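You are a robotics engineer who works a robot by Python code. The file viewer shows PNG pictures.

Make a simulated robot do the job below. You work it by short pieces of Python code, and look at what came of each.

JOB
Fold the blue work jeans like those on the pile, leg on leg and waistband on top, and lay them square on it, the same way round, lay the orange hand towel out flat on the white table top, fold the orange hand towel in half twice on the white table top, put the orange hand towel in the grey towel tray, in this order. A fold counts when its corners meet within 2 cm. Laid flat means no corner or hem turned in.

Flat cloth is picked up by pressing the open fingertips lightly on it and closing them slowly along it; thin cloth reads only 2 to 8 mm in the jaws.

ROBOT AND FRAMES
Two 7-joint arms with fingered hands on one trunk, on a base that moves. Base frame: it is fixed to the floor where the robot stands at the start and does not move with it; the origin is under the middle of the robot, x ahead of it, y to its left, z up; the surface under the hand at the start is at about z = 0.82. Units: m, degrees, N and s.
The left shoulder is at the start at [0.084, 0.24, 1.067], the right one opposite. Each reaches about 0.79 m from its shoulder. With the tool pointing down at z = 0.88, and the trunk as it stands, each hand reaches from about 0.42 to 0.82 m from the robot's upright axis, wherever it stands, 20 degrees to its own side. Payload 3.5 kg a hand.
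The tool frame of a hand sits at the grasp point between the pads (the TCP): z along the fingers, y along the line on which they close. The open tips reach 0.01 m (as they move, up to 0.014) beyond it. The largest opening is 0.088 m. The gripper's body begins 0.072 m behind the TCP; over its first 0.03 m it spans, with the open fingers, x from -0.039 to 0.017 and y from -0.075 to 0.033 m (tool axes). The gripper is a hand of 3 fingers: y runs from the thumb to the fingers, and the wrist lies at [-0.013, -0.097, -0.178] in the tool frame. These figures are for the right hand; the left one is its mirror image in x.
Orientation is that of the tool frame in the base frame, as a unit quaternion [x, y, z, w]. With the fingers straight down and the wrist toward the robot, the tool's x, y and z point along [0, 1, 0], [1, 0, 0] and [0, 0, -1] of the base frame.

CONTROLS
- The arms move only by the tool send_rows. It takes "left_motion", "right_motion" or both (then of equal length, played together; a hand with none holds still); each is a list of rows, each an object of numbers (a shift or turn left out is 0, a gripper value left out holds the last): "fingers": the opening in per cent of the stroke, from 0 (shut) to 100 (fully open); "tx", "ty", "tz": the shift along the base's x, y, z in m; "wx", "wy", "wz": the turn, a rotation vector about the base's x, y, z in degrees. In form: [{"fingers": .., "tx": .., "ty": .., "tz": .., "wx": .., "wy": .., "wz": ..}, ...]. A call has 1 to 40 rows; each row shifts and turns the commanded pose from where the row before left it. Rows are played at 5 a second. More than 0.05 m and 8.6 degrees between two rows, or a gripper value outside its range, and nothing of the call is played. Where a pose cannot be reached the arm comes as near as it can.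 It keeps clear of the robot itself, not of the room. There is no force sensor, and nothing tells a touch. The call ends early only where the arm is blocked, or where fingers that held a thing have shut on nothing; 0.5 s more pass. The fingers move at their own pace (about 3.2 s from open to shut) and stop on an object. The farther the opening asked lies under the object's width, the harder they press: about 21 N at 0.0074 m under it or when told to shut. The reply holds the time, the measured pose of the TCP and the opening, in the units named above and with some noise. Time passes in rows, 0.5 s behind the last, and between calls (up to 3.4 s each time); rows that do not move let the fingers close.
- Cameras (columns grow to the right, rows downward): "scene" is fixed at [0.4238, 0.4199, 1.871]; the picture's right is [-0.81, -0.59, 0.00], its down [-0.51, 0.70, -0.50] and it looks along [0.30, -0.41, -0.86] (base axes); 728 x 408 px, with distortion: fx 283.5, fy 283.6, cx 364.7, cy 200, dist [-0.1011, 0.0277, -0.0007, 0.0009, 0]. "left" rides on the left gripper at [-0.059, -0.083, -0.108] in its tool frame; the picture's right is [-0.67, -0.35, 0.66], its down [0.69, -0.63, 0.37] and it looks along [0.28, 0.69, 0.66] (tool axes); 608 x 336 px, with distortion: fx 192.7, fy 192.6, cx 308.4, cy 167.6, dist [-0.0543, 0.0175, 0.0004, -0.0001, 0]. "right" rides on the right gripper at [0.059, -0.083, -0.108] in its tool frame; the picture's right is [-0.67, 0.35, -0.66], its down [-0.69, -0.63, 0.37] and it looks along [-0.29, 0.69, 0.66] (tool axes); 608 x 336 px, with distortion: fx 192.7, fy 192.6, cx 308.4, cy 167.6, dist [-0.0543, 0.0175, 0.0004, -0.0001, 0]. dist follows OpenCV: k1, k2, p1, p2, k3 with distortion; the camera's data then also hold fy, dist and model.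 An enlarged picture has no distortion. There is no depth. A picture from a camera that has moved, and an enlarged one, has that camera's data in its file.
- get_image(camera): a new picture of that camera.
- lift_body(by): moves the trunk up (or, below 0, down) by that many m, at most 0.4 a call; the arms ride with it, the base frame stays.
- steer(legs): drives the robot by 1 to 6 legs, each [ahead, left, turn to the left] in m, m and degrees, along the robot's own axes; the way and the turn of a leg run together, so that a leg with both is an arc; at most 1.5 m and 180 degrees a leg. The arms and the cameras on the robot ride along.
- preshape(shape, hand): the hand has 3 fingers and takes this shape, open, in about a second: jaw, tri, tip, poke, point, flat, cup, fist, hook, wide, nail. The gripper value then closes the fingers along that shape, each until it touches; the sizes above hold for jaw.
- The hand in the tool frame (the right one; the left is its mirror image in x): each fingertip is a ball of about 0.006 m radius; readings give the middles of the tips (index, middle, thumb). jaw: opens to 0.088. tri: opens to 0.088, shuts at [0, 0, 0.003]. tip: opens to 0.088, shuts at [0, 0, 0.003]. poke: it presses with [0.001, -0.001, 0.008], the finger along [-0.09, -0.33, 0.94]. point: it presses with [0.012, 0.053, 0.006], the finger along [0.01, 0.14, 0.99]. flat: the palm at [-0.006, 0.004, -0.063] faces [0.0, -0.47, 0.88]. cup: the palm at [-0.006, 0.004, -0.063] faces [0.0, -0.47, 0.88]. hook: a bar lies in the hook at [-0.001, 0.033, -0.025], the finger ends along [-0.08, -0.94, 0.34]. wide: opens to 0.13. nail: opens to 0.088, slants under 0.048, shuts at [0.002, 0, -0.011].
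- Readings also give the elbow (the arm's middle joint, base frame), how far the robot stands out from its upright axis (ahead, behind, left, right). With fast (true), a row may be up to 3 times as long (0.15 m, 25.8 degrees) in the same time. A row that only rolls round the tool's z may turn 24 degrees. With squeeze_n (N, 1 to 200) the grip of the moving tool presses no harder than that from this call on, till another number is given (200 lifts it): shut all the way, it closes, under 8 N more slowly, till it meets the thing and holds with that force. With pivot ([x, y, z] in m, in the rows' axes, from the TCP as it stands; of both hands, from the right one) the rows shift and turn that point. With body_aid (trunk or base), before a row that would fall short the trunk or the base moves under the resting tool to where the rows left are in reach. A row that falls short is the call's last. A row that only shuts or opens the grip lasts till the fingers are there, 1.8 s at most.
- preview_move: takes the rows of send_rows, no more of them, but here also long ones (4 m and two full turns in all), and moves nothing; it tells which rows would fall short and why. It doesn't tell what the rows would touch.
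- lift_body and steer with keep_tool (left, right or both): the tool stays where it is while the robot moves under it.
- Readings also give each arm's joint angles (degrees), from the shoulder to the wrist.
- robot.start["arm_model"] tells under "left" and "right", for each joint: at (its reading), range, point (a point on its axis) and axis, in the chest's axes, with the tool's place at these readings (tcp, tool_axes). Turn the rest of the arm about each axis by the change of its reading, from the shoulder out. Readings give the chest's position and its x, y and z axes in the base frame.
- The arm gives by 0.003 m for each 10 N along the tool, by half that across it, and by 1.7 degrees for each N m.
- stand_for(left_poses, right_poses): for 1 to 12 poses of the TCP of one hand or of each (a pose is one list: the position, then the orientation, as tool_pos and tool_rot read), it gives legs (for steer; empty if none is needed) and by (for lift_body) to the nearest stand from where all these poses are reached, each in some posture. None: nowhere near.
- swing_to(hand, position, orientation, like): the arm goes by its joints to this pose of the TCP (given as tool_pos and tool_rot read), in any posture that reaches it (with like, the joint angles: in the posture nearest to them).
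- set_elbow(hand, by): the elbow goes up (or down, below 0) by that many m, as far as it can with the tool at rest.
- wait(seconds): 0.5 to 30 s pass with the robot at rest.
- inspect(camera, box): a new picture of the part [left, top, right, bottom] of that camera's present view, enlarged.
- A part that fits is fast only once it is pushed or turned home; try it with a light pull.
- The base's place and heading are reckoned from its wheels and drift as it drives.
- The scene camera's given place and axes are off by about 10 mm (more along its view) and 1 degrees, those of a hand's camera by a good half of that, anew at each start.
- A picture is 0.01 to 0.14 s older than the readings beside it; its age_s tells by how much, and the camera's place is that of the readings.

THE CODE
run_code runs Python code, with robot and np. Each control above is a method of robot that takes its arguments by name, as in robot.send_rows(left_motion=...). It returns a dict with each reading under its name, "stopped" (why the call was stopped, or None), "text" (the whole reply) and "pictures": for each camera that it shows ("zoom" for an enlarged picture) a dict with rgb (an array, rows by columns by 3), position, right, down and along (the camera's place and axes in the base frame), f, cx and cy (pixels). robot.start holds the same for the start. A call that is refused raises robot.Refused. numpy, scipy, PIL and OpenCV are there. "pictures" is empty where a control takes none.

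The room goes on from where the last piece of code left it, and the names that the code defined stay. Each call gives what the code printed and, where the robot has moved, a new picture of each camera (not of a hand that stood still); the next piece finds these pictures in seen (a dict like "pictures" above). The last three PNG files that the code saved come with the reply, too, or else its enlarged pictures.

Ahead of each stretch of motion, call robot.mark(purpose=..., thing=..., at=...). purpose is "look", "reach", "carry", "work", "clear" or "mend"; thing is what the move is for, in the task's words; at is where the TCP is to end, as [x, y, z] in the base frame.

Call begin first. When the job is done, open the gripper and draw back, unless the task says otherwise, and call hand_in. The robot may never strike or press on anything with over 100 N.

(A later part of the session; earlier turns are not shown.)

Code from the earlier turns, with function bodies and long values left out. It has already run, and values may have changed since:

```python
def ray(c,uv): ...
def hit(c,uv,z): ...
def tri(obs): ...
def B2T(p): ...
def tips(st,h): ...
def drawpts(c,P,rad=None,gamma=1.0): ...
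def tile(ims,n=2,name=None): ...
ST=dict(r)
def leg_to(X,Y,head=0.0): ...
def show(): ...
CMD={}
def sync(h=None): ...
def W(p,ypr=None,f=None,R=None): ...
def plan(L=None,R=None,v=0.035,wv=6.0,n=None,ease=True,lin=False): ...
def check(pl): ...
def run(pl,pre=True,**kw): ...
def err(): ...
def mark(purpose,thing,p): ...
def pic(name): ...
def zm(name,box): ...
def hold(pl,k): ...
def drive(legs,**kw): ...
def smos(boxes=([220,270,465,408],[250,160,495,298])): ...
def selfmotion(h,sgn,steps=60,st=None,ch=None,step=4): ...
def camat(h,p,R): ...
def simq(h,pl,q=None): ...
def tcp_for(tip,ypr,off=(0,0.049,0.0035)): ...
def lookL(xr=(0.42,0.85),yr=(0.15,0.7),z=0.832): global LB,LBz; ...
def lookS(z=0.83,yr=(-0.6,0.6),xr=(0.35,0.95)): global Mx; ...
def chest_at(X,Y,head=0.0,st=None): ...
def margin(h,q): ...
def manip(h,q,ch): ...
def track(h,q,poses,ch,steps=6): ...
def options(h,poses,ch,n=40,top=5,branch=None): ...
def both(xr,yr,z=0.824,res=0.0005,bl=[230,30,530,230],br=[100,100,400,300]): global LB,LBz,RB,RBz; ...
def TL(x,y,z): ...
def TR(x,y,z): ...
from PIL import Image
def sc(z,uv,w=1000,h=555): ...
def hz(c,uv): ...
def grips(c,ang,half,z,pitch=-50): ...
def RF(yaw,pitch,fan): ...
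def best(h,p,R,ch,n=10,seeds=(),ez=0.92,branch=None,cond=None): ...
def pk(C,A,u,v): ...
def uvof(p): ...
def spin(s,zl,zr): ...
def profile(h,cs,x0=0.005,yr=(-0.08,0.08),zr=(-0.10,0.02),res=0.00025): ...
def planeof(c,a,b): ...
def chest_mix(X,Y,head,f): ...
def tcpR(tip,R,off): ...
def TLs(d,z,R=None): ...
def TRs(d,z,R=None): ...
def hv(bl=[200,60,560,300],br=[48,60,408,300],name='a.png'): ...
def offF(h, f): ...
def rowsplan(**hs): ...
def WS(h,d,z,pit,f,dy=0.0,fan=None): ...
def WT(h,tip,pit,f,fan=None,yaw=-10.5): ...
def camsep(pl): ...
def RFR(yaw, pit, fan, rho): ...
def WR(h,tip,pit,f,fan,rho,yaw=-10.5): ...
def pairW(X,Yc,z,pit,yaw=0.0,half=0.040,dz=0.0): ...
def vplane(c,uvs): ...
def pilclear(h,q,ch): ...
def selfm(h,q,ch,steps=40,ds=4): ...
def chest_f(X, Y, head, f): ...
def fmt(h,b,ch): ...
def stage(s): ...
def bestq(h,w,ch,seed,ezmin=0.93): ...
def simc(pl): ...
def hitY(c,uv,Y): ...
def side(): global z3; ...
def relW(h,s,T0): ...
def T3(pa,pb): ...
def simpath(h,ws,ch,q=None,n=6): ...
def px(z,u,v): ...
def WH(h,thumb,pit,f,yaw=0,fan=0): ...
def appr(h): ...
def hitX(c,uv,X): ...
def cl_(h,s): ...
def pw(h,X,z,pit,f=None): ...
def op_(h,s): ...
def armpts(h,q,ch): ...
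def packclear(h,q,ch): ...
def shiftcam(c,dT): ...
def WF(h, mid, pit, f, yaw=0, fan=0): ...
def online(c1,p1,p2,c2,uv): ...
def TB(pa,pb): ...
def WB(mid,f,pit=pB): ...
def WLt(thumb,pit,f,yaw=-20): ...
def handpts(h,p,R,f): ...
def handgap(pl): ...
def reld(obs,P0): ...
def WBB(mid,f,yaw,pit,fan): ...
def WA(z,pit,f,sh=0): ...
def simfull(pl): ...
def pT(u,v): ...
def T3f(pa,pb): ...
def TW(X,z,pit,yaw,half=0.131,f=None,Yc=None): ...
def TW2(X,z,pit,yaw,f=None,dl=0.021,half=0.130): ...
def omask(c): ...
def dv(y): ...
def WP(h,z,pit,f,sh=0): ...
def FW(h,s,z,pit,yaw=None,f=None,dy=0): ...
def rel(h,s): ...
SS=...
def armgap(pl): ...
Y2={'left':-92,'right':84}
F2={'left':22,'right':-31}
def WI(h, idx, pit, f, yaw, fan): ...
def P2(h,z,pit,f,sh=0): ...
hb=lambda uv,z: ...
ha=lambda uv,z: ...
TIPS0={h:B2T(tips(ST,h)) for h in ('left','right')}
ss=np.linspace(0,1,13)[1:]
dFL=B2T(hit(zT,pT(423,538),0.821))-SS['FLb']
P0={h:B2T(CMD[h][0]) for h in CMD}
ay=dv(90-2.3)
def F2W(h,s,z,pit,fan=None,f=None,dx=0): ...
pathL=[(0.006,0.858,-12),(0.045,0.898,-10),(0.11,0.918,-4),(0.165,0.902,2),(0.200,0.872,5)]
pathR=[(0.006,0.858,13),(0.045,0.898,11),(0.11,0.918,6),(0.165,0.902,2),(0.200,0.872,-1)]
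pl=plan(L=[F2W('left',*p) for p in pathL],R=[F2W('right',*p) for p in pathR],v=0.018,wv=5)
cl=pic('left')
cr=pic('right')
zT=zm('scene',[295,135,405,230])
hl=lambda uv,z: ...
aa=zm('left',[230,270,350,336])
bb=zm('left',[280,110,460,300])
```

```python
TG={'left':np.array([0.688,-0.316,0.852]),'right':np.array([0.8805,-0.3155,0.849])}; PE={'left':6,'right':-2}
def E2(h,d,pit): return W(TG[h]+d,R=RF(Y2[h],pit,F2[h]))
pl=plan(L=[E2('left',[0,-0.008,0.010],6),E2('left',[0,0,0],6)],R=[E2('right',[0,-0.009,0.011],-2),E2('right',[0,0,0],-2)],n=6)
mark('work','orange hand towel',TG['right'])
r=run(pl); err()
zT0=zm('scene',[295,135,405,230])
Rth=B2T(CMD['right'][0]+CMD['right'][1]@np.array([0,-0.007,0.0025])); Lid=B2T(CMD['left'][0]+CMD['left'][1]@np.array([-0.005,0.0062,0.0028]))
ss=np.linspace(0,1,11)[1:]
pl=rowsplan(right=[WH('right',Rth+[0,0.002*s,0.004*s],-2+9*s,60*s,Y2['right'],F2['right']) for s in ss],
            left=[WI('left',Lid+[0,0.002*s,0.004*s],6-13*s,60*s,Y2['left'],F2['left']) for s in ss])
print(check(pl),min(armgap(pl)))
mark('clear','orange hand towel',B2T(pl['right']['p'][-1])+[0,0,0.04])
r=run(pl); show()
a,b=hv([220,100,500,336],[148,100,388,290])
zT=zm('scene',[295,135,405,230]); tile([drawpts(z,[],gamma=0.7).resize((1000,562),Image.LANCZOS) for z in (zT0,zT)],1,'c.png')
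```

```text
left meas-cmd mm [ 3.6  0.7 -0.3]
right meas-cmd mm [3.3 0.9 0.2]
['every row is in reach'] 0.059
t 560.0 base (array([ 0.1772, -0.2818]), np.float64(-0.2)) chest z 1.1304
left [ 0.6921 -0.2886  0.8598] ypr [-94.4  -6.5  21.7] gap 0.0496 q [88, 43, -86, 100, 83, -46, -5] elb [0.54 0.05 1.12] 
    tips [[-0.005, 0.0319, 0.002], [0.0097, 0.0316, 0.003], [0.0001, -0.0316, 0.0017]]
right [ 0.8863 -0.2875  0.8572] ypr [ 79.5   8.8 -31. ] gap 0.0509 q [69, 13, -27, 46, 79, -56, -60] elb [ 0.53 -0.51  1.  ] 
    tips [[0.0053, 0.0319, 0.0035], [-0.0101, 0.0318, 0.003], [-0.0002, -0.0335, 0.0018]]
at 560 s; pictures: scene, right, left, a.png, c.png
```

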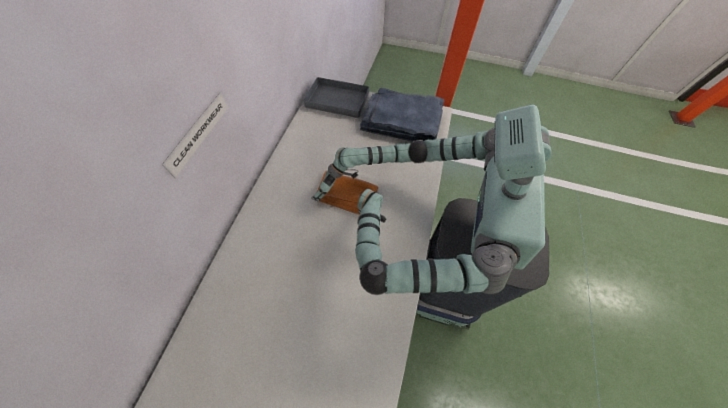

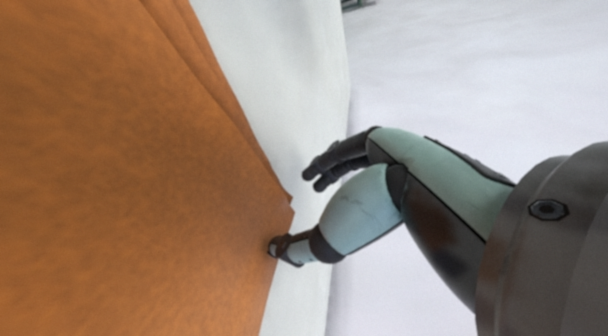

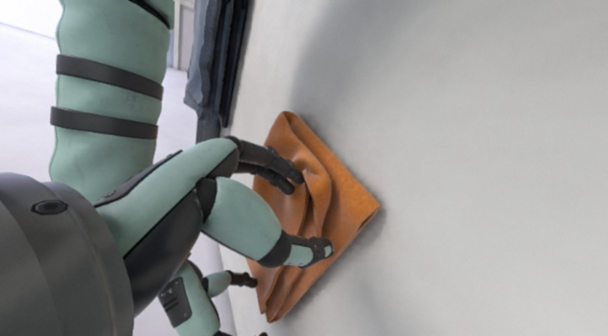

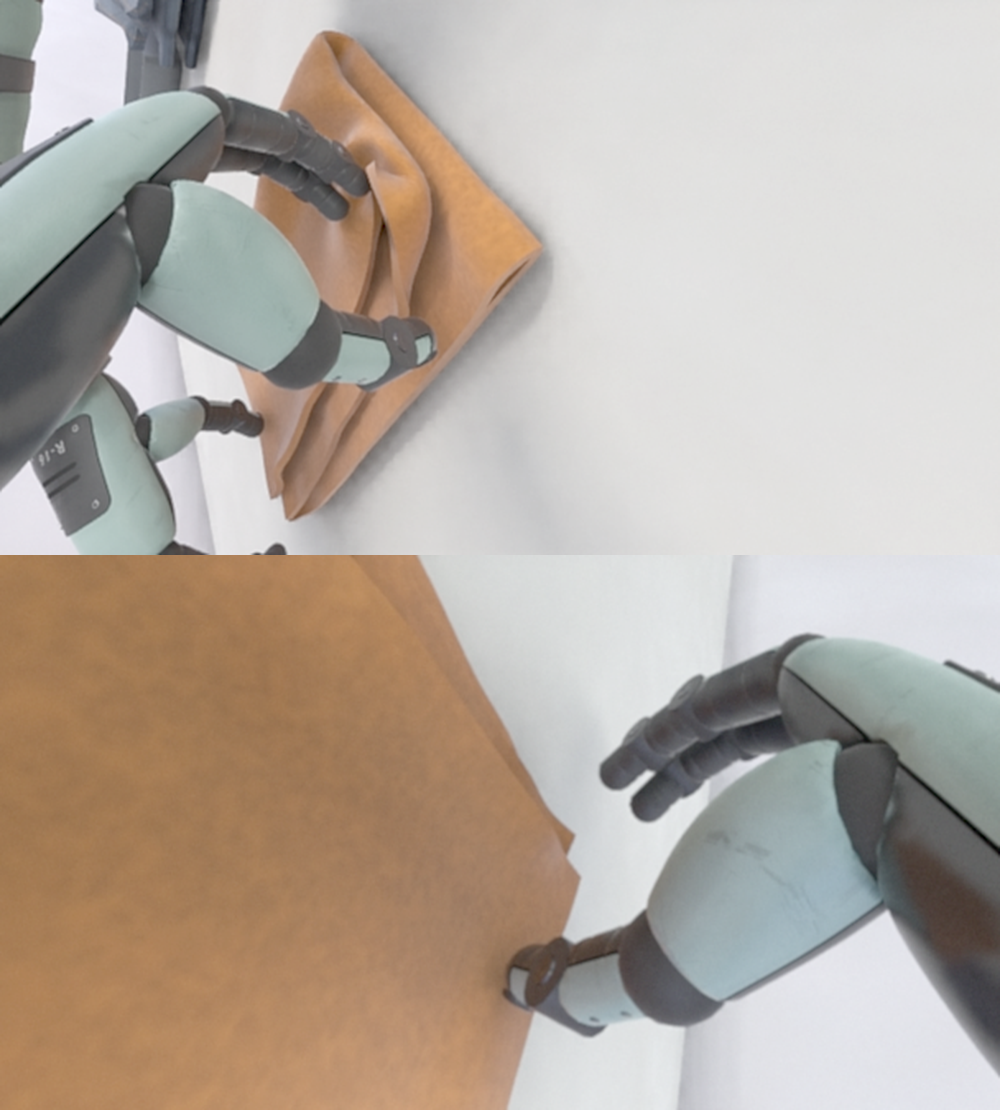

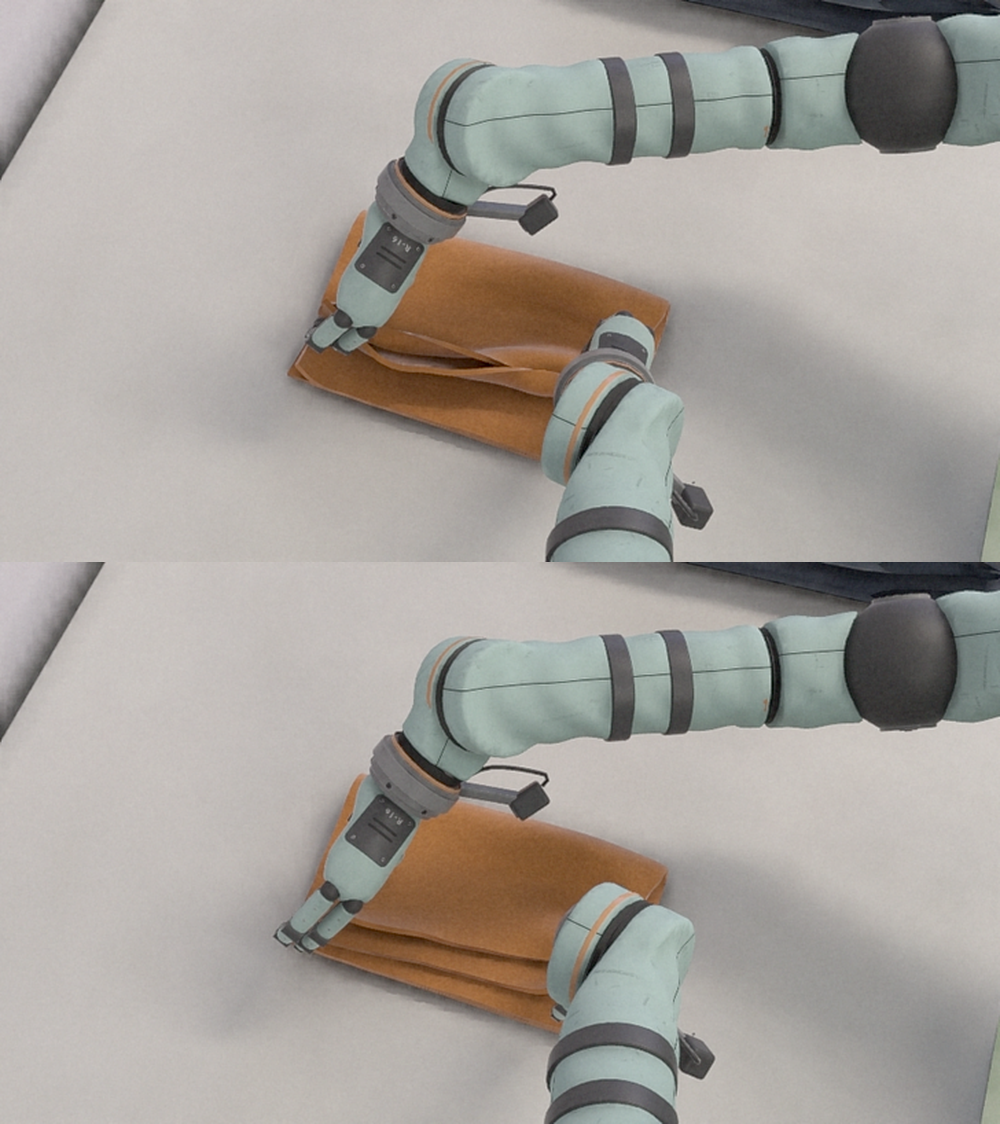

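```python
aa=zm('left',[265,130,385,230]); bb=zm('left',[240,260,330,336])
tile([drawpts(z,[],gamma=0.7).resize((1000,555),Image.LANCZOS) for z in (aa,bb)],1,'a.png')
print({h:B2T(tips(ST,h)).round(4).tolist() for h in CMD}, B2T(aa['position']).round(3))
for uv in ((372,163),(428,195),(430,225),(400,140),(408,310),(365,305)): print(uv,[hitX(a,sc(a,uv),X).round(3).tolist() for X in (0.668,0.68,0.70)])
print('NL',ha((542,247),0.826))
```

```text
{'left': [[0.6871, -0.3198, 0.8527], [0.7011, -0.3205, 0.8573], [0.6939, -0.2571, 0.8616]], 'right': [[0.887, -0.255, 0.8557], [0.8997, -0.2576, 0.864], [0.884, -0.3205, 0.8514]]} [ 0.595 -0.213  0.944]
(372, 163) [[0.668, -0.307, 0.862], [0.68, -0.323, 0.848], [0.7, -0.348, 0.826]]
(428, 195) [[0.668, -0.291, 0.848], [0.68, -0.303, 0.833], [0.7, -0.324, 0.807]]
(430, 225) [[0.668, -0.278, 0.857], [0.68, -0.288, 0.842], [0.7, -0.306, 0.818]]
(400, 140) [[0.668, -0.322, 0.841], [0.68, -0.339, 0.824], [0.7, -0.369, 0.796]]
(408, 310) [[0.668, -0.253, 0.881], [0.68, -0.26, 0.87], [0.7, -0.271, 0.853]]
(365, 305) [[0.668, -0.257, 0.891], [0.68, -0.264, 0.882], [0.7, -0.276, 0.868]]
NL [0.6628, -0.2596, 0.826]
at 560 s; pictures: a.png
```

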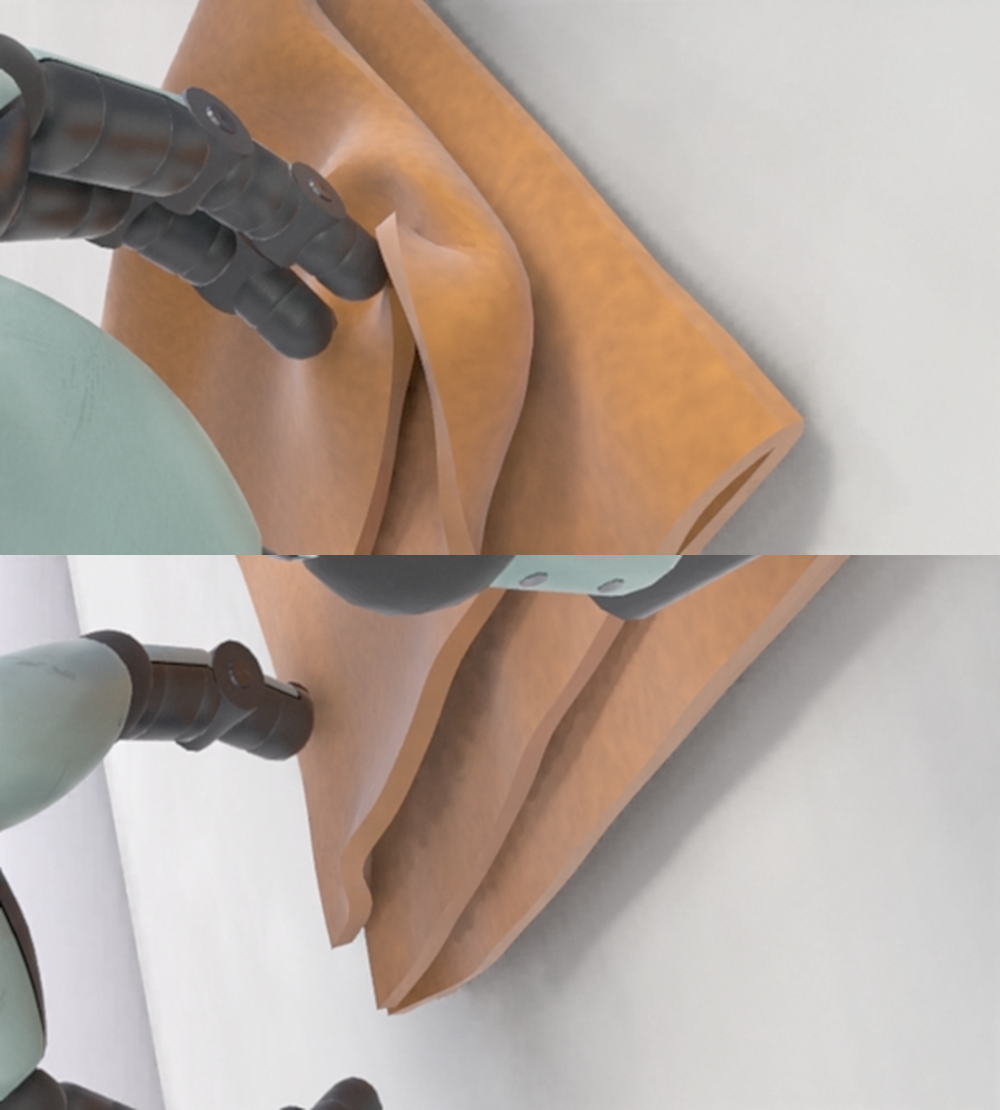

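```python
def TT(pl_,pr_):
    P,e=tri([(bb,sc(bb,(pl_[0],pl_[1]-555))),(b,sc(b,(pr_[0],pr_[1]-555)))]); return B2T(P).round(4),round(e[0],4)
print('layer4',TT((332,946),(580,877))); print('layer3',TT((378,1008),(575,837)))
b4=zm('right',[265,180,315,225]); drawpts(b4,[],gamma=0.7).resize((1000,555),Image.LANCZOS).save('c.png')
for z in (0.835,0.84,0.845): print(z,hb((580,877),z),hb((575,837),z-0.008))
zz=zm('scene',[305,185,345,212]); drawpts(zz,[],gamma=0.7).resize((1000,562),Image.LANCZOS).save('b.png')
```

```text
layer4 (array([ 0.8978, -0.2852,  0.8474]), 0.0002)
layer3 (array([ 0.8959, -0.2723,  0.8427]), 0.0002)
0.835 [0.9219, -0.2696, 0.835] [0.9242, -0.2508, 0.827]
0.84 [0.912, -0.276, 0.84] [0.9151, -0.2577, 0.832]
0.845 [0.9021, -0.2824, 0.845] [0.906, -0.2646, 0.837]
at 560 s; pictures: c.png, b.png
```

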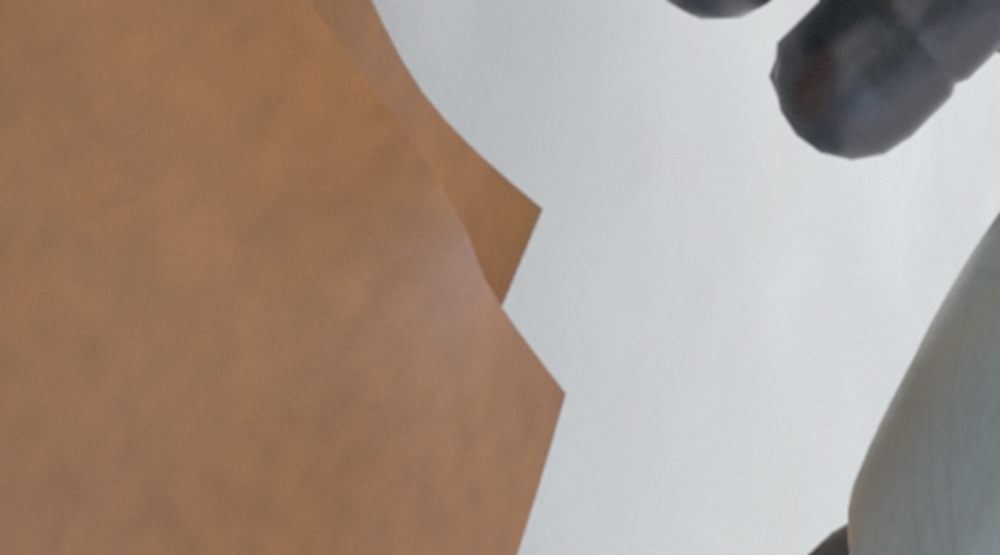

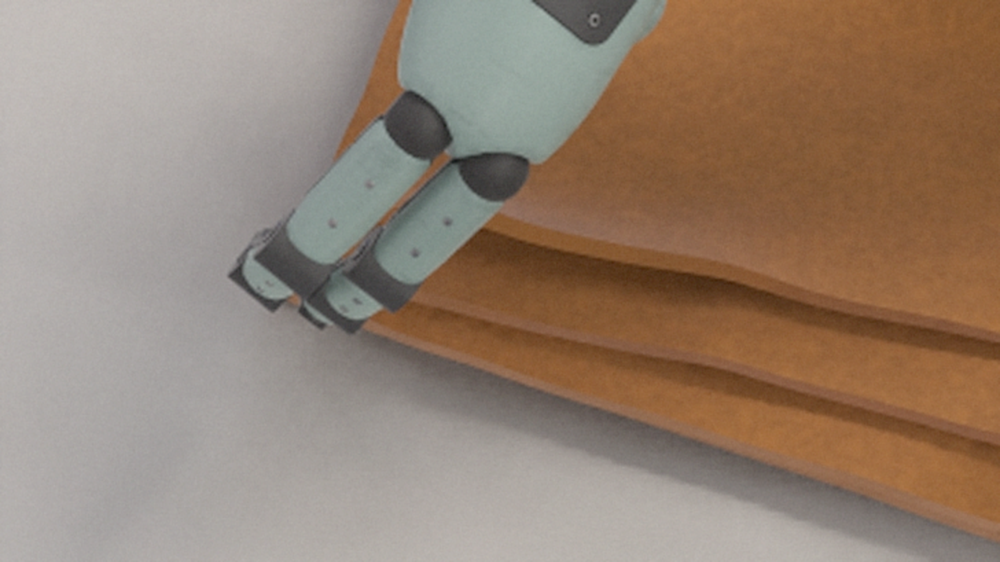

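```python
print('layer1?',B2T(hit(bb,sc(bb,(445,997-555)),0.8195)).round(4),'edge',B2T(hit(bb,sc(bb,(600,850-555)),0.820)).round(4),B2T(hit(bb,sc(bb,(800,610-555)),0.820)).round(4))
idx=[(0.679,-0.313,0.863),(0.673,-0.298,0.865),(0.671,-0.284,0.856),(0.670,-0.276,0.8455)]
pr=B2T(CMD['right'][0]); Rr_=CMD['right'][1]
pl=plan(L=[WI('left',p,-7,60,Y2['left'],F2['left']) for p in idx],R=[W(pr+np.array([0,-0.030,0.026])*t,R=Rr_) for t in (0.25,0.55,0.8,1)],v=0.007,n=10)
pl=hold(pl,2)
print(check(pl),min(armgap(pl)))
mark('mend','orange hand towel',B2T(pl['left']['p'][-1]))
r=run(pl); show(); err()
a,b=hv([240,110,440,336],[168,100,388,290])
zT=zm('scene',[305,165,390,222]); drawpts(zT,[],gamma=0.7).resize((1456,818),Image.LANCZOS).save('c.png')
```

```text
layer1? [ 0.9248 -0.2742  0.8195] edge [ 0.8365 -0.2665  0.82  ] [ 0.7554 -0.2643  0.82  ]
['every row is in reach'] 0.061
t 562.5 base (array([ 0.1772, -0.2818]), np.float64(-0.2)) chest z 1.1305
left [ 0.6784 -0.2436  0.8539] ypr [-94.4  -6.5  21.7] gap 0.0498 q [85, 51, -86, 107, 82, -44, -7] elb [0.52 0.09 1.12] 
    tips [[-0.005, 0.0319, 0.002], [0.0097, 0.0316, 0.003], [0.0001, -0.0316, 0.0017]]
right [ 0.8867 -0.3174  0.8833] ypr [ 79.4   8.8 -31. ] gap 0.0515 q [68, 18, -26, 53, 82, -62, -56] elb [ 0.53 -0.54  1.  ] 
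    tips [[0.0053, 0.0319, 0.0035], [-0.0101, 0.0318, 0.003], [-0.0002, -0.0335, 0.0018]]
left meas-cmd mm [3.7 1.1 0. ]
right meas-cmd mm [3.6 1.  0.1]
at 563 s; pictures: scene, right, left, a.png, c.png
```

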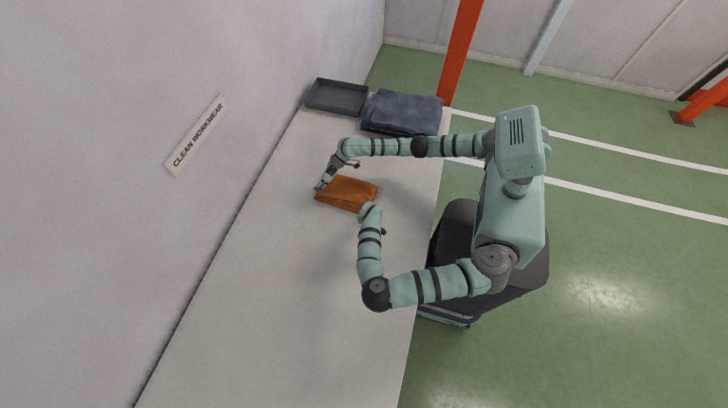

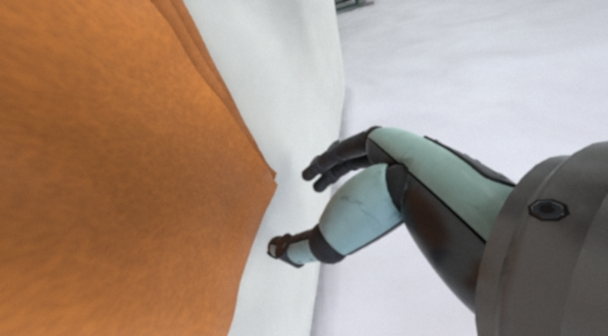

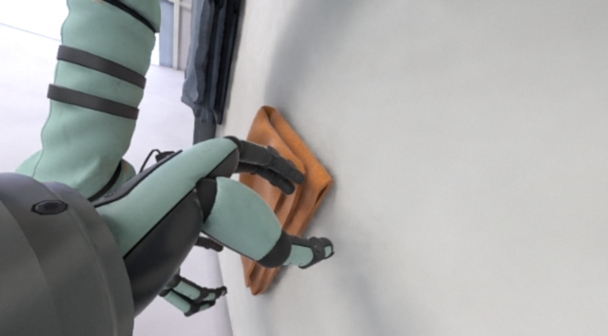

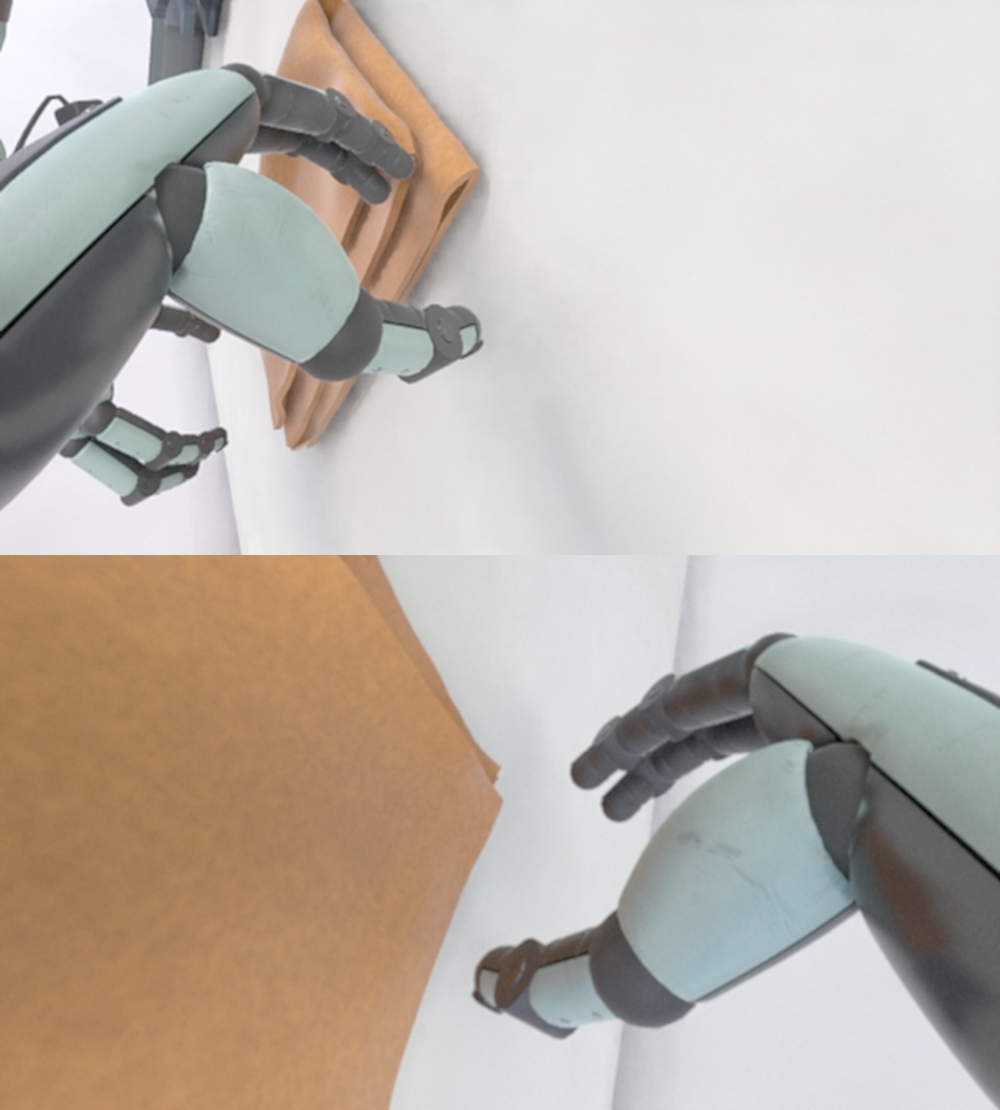

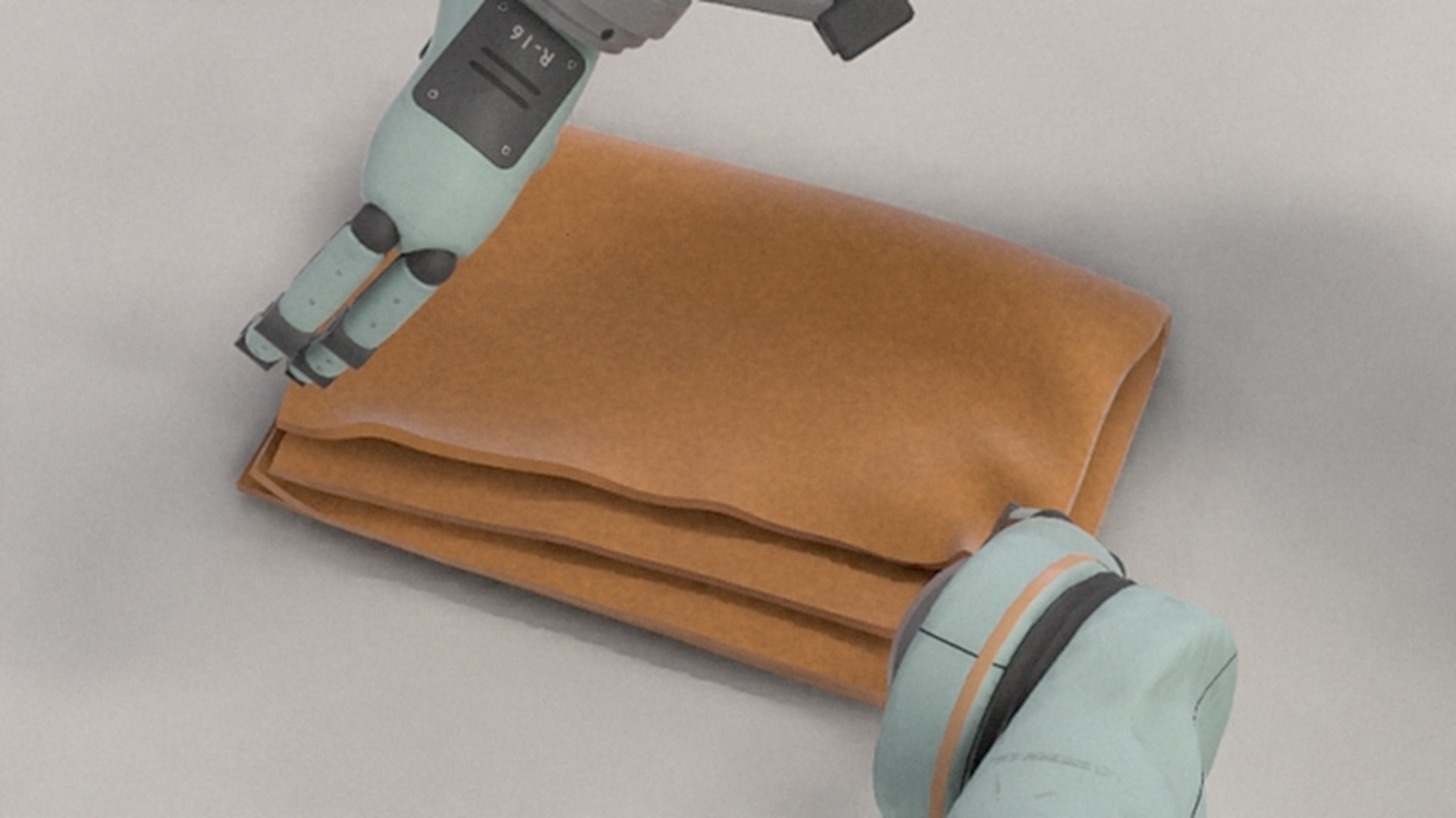

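```python
bb=zm('left',[225,255,305,315]); aa=zm('left',[265,140,365,240]); b4=zm('right',[250,150,300,200])
tile([drawpts(z,[],gamma=0.7).resize((800,444),Image.LANCZOS) for z in (bb,b4,aa,zm('scene',[308,186,330,202]))],2,'a.png')
P4,e=T3((276,429),(503,799)); P3,e3=T3((291,447),(499,766)); print(P4,e,P3,e3)
v=B2T(ray(zT,pT(277,424))); p=B2T(np.asarray(zT['position'])); OS=P4-(p+v*(P4[2]-p[2])/v[2]); print('OS',OS.round(4)); zT2=shiftcam(zT,OS)
print('L3',B2T(hit(zT2,pT(268,471),P3[2])).round(4),'L1',B2T(hit(zT2,pT(237,486),0.8225)).round(4))
for z in (0.832,0.838): print('L2',B2T(hit(zT2,pT(252,465),z)).round(4))
print('bottom edge',[B2T(hit(zT2,pT(*uv),0.8225)).round(4).tolist() for uv in ((450,565),(650,630),(880,705))])
print('L3 edge',[B2T(hit(zT2,pT(*uv),0.832)).round(4).tolist() for uv in ((450,520),(650,565),(890,635))])
print('L4 edge',[B2T(hit(zT2,pT(*uv),0.840)).round(4).tolist() for uv in ((450,453),(650,497),(890,560))])
print('NL',ha((479,172),0.826), B2T(tips(ST,'left')).round(4).tolist())
```

```text
[ 0.8987 -0.2842  0.8461] [0.0004 0.0004] [ 0.8964 -0.2705  0.8406] [0.0003 0.0003]
OS [-0.0035  0.0227  0.    ]
L3 [ 0.8976 -0.2711  0.8406] L1 [ 0.911  -0.2731  0.8225]
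L2 [ 0.9058 -0.2763  0.832 ]
L2 [ 0.9038 -0.2731  0.838 ]
bottom edge [[0.8404, -0.2641, 0.8225], [0.7765, -0.2588, 0.8225], [0.7043, -0.2527, 0.8225]]
L3 edge [[0.8427, -0.2739, 0.832], [0.7809, -0.2749, 0.832], [0.7063, -0.2709, 0.832]]
L4 edge [[0.8478, -0.2915, 0.84], [0.7859, -0.2927, 0.84], [0.7118, -0.2908, 0.84]]
NL [0.6632, -0.2575, 0.826] [[0.6734, -0.2748, 0.8468], [0.6874, -0.2755, 0.8514], [0.6802, -0.2121, 0.8557]]
at 563 s; pictures: a.png
```

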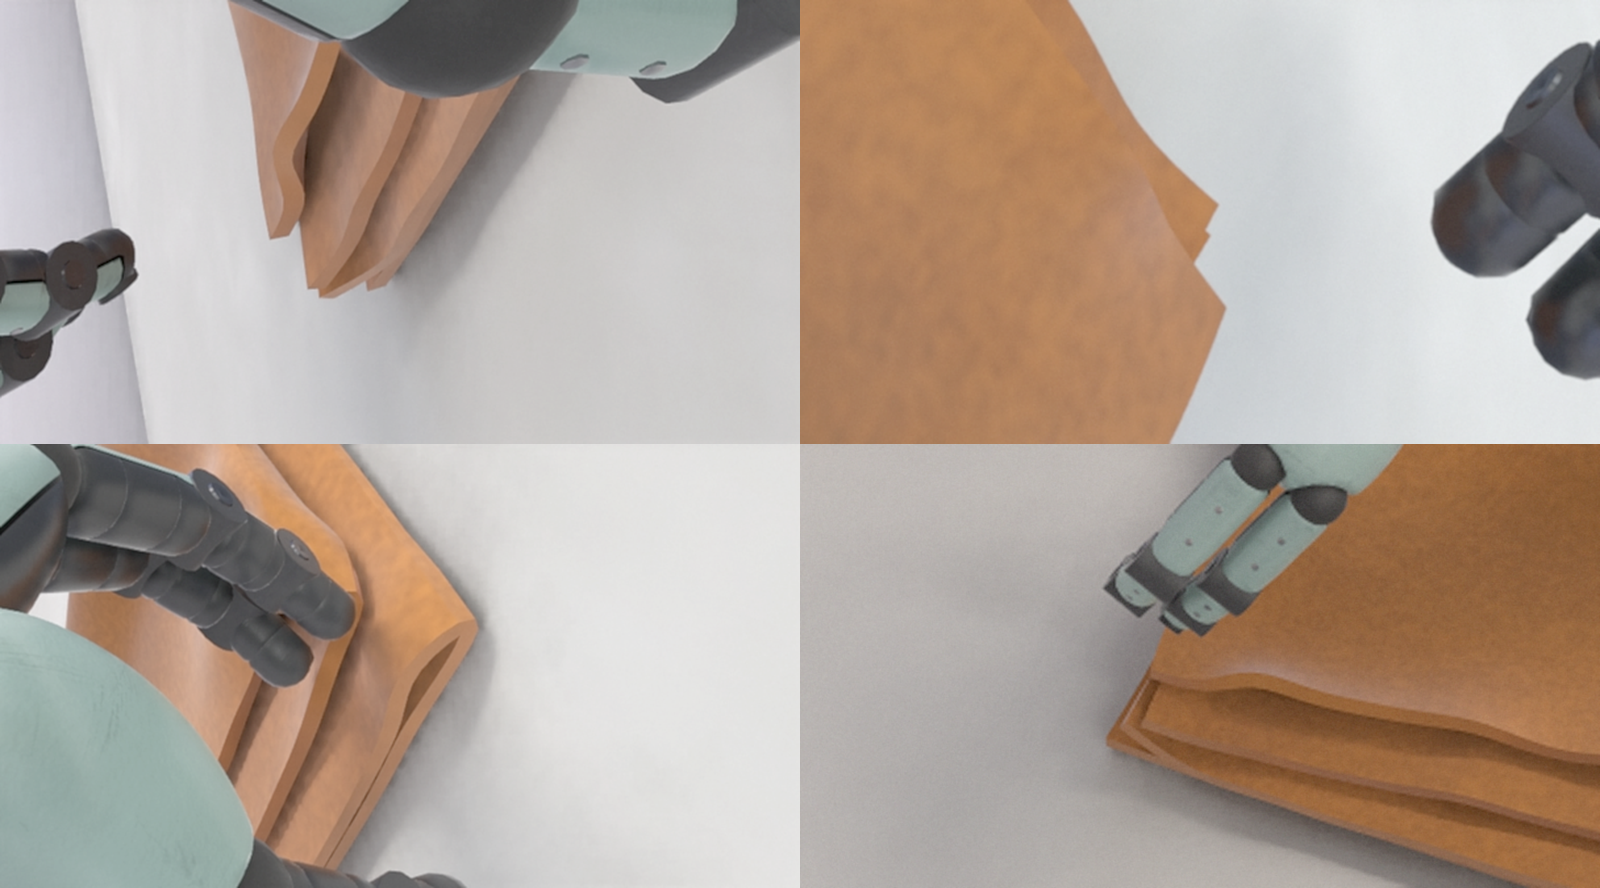

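```python
def curvehit(cs,poly,c2,uv):
    t=np.linspace(0,len(poly)-1,200); pp=np.stack([np.interp(t,np.arange(len(poly)),np.array(poly)[:,k]) for k in (0,1)],1)
    res=[tri([(cs,pT(*p_)),(c2,uv)]) for p_ in pp]; k=int(np.argmin([r_[1][0] for r_ in res])); return B2T(res[k][0]).round(4).tolist(),round(res[k][1][0],4)
E4=[(277,428),(330,436),(370,434),(450,453),(560,470),(650,497),(725,510),(800,538),(890,560),(935,567)]
E3=[(268,473),(350,495),(450,520),(550,540),(650,565),(760,600),(890,635)]
E1=[(237,489),(330,525),(450,567),(650,632),(880,707)]
pa=lambda u,v: sc(aa,(u,v-444),800,444); pb=lambda u,v: sc(bb,(u,v),800,444)
print('L4',curvehit(zT2,E4,aa,pa(226,765)),curvehit(zT2,E4,bb,pb(332,45)),curvehit(zT2,E4,bb,pb(295,120)))
print('L3',curvehit(zT2,E3,aa,pa(262,838)),curvehit(zT2,E3,aa,pa(290,785)),curvehit(zT2,E3,bb,pb(415,100)))
print('L1',curvehit(zT2,E1,aa,pa(338,865)),curvehit(zT2,E1,bb,pb(522,80)))
for z in (0.835,0.84,0.845): print('corner tip',B2T(hit(aa,pa(357,593),z)).round(4),'nose',B2T(hit(aa,pa(320,520),z)).round(4),B2T(hit(aa,pa(262,448),z)).round(4))
print('bottom corner',B2T(hit(aa,pa(477,623),0.826)).round(4),'bottom nose',B2T(hit(aa,pa(345,447),0.826)).round(4))
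print('scene noses',[B2T(hit(zT2,pT(*uv),z)).round(4).tolist() for uv,z in (((1072,505),0.842),((1110,410),0.845),((1100,530),0.826),((1135,430),0.826),((1171,313),0.835))])
```

```text
L4 ([0.7326, -0.2872, 0.8473], 0.0001) ([0.8311, -0.2888, 0.8476], 0.0001) ([0.8479, -0.2848, 0.8523], 0.0)
L3 ([0.7285, -0.2629, 0.8489], 0.0) ([0.7108, -0.2627, 0.8483], 0.0) ([0.8246, -0.2714, 0.8382], 0.0001)
L1 ([0.7023, -0.2375, 0.8525], 0.0) ([0.7805, -0.2506, 0.839], 0.0)
corner tip [ 0.6758 -0.2831  0.835 ] nose [ 0.6722 -0.3052  0.835 ] [ 0.6741 -0.3398  0.835 ]
corner tip [ 0.6712 -0.2775  0.84  ] nose [ 0.6678 -0.2985  0.84  ] [ 0.6696 -0.3315  0.84  ]
corner tip [ 0.6665 -0.2719  0.845 ] nose [ 0.6634 -0.2919  0.845 ] [ 0.665  -0.3232  0.845 ]
bottom corner [ 0.6625 -0.2576  0.826 ] bottom nose [ 0.6601 -0.3187  0.826 ]
scene noses [[0.6647, -0.3218, 0.842], [0.6615, -0.3549, 0.845], [0.6564, -0.3248, 0.826], [0.6547, -0.3615, 0.826], [0.6532, -0.3995, 0.835]]
at 563 s; pictures: none, as the robot has not moved
```

```python
print('L1 by left cam',B2T(hit(aa,pa(338,865),0.8225)).round(4),B2T(hit(bb,pb(522,80),0.8225)).round(4))
zN=shiftcam(zT,OS+[0.004,-0.0075,0]); zM=shiftcam(zT,OS+[0.002,-0.004,0])
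print('L1',curvehit(zN,E1,aa,pa(338,865)),curvehit(zM,E1,bb,pb(522,80)))
print('L3',curvehit(zN,E3,aa,pa(262,838)),curvehit(zN,E3,aa,pa(290,785)),curvehit(zM,E3,bb,pb(415,100)))
print('L4',curvehit(zN,E4,aa,pa(226,765)),curvehit(zM,E4,bb,pb(332,45)),curvehit(zM,E4,bb,pb(295,120)))
```

```text
L1 by left cam [ 0.745  -0.2618  0.8225] [ 0.8136 -0.2643  0.8225]
L1 ([0.7508, -0.2651, 0.8184], 0.0) ([0.822, -0.2678, 0.8184], 0.0)
L3 ([0.7539, -0.2792, 0.8336], 0.0001) ([0.7329, -0.2787, 0.833], 0.0001) ([0.8404, -0.2782, 0.8317], 0.0)
L4 ([0.7502, -0.3011, 0.8368], 0.0) ([0.8417, -0.2941, 0.8438], 0.0) ([0.8638, -0.2917, 0.8472], 0.0001)
at 563 s; pictures: none, as the robot has not moved
```

```python
sync()
from scipy.optimize import least_squares
def WTI(h,T,I,fan,yaw0):
    T=np.array(T,float);I=np.array(I,float); sx=0.005 if h=='right' else -0.005
    y2=np.sqrt(max(np.sum((I-T)**2)-sx**2,1e-6)); f=float(np.clip((y2-0.0132)/0.0868*100,0,100))
    d=np.array([sx,y2,0.0003])
    s=least_squares(lambda x:B2T(RF(x[0],x[1],fan)@d)-(I-T),[yaw0,0.0]); R=RF(*s.x,fan)
    return W(tcpR(T,R,[0,-0.007-0.043*f/100,0.0025]),R=R,f=f),s.x.round(1),round(f,1)
TS=[0.674,-0.2500,0.8305]
way=[([0.678,-0.228,0.850],[0.675,-0.280,0.857],16),([0.676,-0.245,0.838],[0.677,-0.286,0.854],11),(TS,[0.677,-0.286,0.8445],9)]
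ws=[WTI('left',T,I,fan,-92) for T,I,fan in way]; print([w[1:] for w in ws])
pl=plan(L=[w[0] for w in ws],v=0.008,wv=5); print(len(pl['left']['rows']),check(pl),min(armgap(pl)))
w=WTI('left',TS,[0.672,-0.268,0.8440],9,-92); print(w[1:],'cam',B2T(w[0]['p']+w[0]['R']@np.array([-0.059,-0.083,-0.108])).round(3),'body',B2T(w[0]['p']+w[0]['R']@np.array([0.0,-0.075,-0.072])).round(3))
mark('mend','orange hand towel',B2T(w[0]['p']))
r=run(pl); show(); err()
aa=zm('left',[250,130,390,250]); drawpts(aa,[],gamma=0.7).resize((1000,555),Image.LANCZOS).save('a.png')
print(B2T(tips(ST,'left')).round(4).tolist())
```

```text
[(array([-88.1,   9.5]), 45.1), (array([-81.8,  23.1]), 35.2), (array([-77.5,  23. ]), 29.1)]
10 ['every row is in reach'] 0.107
(array([-80.7,  40.5]), 10.2) cam [ 0.58  -0.144  0.86 ] body [ 0.647 -0.157  0.845]
t 565.5 base (array([ 0.1772, -0.2818]), np.float64(-0.2)) chest z 1.1302
left [ 0.6772 -0.2666  0.8403] ypr [-74.   23.4   8.4] gap 0.0207 q [69, 53, -78, 103, 84, -15, -15] elb [0.49 0.12 1.06] 
    tips [[-0.0047, 0.0165, 0.0029], [0.0094, 0.0173, 0.0029], [0.0005, -0.0148, 0.0019]]
right [ 0.8867 -0.3171  0.8833] ypr [ 79.4   8.8 -31. ] gap 0.0515 q [68, 18, -26, 53, 82, -62, -56] elb [ 0.53 -0.54  1.  ] 
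    tips [[0.0053, 0.0319, 0.0035], [-0.0101, 0.0318, 0.003], [-0.0002, -0.0335, 0.0018]]
left meas-cmd mm [-0.1  0.  -0.1]
right meas-cmd mm [-0.1  0.4  0. ]
[[0.6766, -0.2837, 0.8435], [0.6902, -0.2806, 0.8458], [0.6752, -0.2539, 0.8328]]
at 566 s; pictures: scene, left, a.png
```

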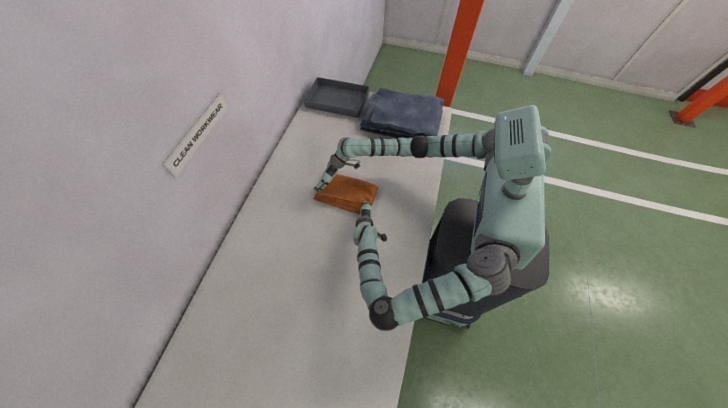

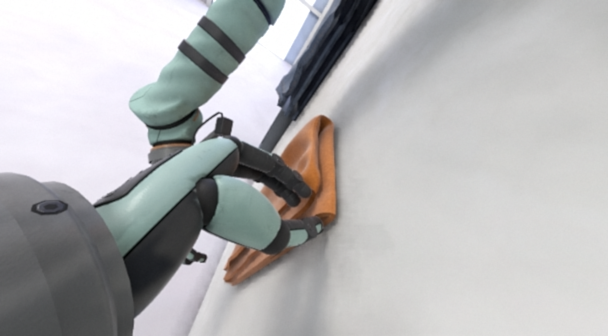

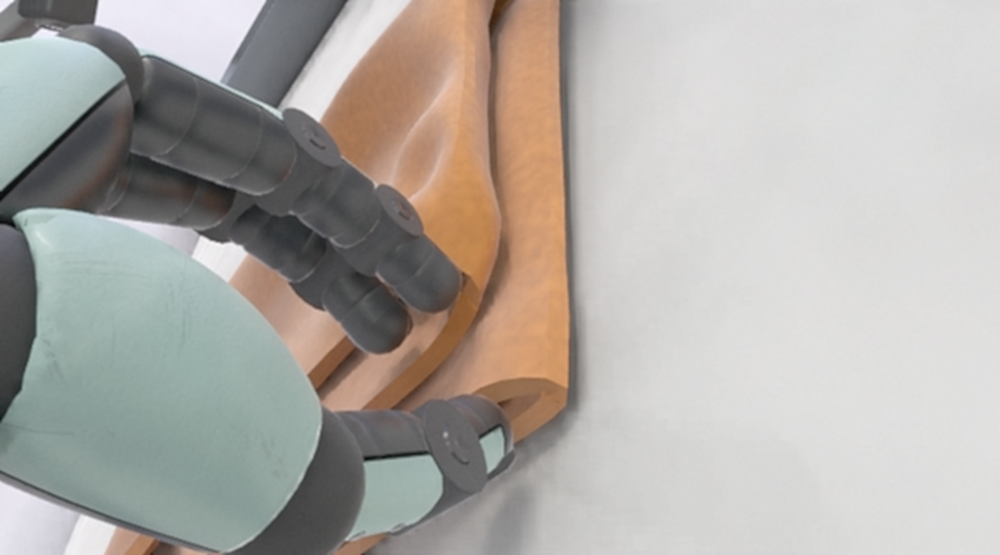

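```python
import inspect as _ins, time
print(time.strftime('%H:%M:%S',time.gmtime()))
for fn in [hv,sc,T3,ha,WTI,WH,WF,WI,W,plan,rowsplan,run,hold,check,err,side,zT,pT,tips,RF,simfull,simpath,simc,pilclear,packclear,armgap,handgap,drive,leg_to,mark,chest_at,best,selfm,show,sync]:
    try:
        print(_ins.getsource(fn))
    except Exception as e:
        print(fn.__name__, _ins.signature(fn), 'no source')
show()
```

```text
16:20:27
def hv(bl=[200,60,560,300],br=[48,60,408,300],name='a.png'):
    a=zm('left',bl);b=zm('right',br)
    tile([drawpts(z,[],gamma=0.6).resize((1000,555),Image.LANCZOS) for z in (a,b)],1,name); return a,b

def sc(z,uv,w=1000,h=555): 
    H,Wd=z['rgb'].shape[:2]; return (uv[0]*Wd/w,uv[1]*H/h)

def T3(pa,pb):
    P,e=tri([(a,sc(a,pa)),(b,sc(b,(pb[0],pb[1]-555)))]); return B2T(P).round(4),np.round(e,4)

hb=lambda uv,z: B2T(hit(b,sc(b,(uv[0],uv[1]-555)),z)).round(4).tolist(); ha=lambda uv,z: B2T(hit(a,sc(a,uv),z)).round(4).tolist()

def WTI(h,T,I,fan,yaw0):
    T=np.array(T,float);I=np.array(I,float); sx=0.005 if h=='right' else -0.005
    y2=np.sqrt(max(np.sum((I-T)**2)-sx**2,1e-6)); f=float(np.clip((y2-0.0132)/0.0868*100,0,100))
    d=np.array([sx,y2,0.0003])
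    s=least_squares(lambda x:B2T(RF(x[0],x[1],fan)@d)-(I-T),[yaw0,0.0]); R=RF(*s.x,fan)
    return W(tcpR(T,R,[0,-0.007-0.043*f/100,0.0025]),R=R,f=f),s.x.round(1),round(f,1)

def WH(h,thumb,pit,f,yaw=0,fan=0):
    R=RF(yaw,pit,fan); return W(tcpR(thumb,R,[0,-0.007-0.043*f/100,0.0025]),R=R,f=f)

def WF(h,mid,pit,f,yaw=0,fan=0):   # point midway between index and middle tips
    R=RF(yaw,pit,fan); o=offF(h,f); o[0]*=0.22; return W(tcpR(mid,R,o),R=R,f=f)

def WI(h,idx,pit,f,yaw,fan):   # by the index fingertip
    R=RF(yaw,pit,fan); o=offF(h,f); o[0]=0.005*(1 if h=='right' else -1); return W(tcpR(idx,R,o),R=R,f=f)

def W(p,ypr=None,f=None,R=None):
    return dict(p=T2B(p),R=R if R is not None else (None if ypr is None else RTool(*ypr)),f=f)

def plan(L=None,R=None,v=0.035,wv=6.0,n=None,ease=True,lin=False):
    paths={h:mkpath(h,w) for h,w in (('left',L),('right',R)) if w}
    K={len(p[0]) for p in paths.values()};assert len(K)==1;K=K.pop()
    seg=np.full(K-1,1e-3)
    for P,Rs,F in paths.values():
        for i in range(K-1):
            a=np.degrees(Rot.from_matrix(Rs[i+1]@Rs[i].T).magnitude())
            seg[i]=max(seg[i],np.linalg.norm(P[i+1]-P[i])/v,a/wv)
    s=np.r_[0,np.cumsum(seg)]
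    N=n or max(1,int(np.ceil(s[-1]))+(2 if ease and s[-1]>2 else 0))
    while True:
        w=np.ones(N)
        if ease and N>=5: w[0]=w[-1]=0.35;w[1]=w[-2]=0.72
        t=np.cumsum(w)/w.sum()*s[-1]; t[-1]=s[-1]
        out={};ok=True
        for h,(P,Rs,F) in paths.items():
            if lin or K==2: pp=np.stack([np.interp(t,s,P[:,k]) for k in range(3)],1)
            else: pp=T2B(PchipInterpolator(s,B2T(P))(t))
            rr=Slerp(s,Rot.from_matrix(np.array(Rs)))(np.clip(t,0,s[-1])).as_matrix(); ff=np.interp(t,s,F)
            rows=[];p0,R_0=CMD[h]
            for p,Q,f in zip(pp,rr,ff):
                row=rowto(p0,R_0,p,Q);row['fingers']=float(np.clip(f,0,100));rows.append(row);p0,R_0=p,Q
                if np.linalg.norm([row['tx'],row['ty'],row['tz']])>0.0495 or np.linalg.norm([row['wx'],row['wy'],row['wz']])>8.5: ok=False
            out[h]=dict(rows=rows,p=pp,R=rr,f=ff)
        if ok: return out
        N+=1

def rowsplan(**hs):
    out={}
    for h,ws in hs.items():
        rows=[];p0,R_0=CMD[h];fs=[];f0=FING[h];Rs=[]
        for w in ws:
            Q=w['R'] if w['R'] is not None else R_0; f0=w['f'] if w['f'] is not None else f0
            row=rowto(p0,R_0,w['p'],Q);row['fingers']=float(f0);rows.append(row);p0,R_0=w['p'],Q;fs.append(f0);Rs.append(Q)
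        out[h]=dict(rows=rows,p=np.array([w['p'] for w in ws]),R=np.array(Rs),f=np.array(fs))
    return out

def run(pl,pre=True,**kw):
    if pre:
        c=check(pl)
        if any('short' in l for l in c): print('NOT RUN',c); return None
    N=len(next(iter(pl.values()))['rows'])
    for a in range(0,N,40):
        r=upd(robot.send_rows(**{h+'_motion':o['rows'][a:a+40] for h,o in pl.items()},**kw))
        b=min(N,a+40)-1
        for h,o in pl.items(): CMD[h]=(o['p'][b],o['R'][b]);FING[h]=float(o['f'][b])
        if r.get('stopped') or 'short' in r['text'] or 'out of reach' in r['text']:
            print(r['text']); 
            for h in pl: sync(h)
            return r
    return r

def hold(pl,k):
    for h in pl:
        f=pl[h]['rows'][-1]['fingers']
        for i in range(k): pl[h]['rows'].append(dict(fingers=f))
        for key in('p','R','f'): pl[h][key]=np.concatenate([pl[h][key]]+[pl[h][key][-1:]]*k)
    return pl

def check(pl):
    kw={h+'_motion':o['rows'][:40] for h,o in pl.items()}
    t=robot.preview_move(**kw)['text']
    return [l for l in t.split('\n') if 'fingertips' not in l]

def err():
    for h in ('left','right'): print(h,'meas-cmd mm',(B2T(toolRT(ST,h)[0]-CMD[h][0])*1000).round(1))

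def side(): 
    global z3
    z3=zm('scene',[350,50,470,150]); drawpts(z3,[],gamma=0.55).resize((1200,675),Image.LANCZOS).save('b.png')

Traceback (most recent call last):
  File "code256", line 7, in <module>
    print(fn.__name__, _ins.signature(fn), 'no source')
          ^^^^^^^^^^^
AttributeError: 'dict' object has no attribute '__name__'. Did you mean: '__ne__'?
at 566 s; pictures: none, as the robot has not moved
```

```python
show(); err()
a,b=hv()
```

```text
t 565.5 base (array([ 0.1772, -0.2818]), np.float64(-0.2)) chest z 1.1302
left [ 0.6772 -0.2666  0.8403] ypr [-74.   23.4   8.4] gap 0.0207 q [69, 53, -78, 103, 84, -15, -15] elb [0.49 0.12 1.06] 
    tips [[-0.0047, 0.0165, 0.0029], [0.0094, 0.0173, 0.0029], [0.0005, -0.0148, 0.0019]]
right [ 0.8867 -0.3171  0.8833] ypr [ 79.4   8.8 -31. ] gap 0.0515 q [68, 18, -26, 53, 82, -62, -56] elb [ 0.53 -0.54  1.  ] 
    tips [[0.0053, 0.0319, 0.0035], [-0.0101, 0.0318, 0.003], [-0.0002, -0.0335, 0.0018]]
left meas-cmd mm [-0.1  0.  -0.1]
right meas-cmd mm [-0.1  0.4  0. ]
at 566 s; pictures: a.png
```

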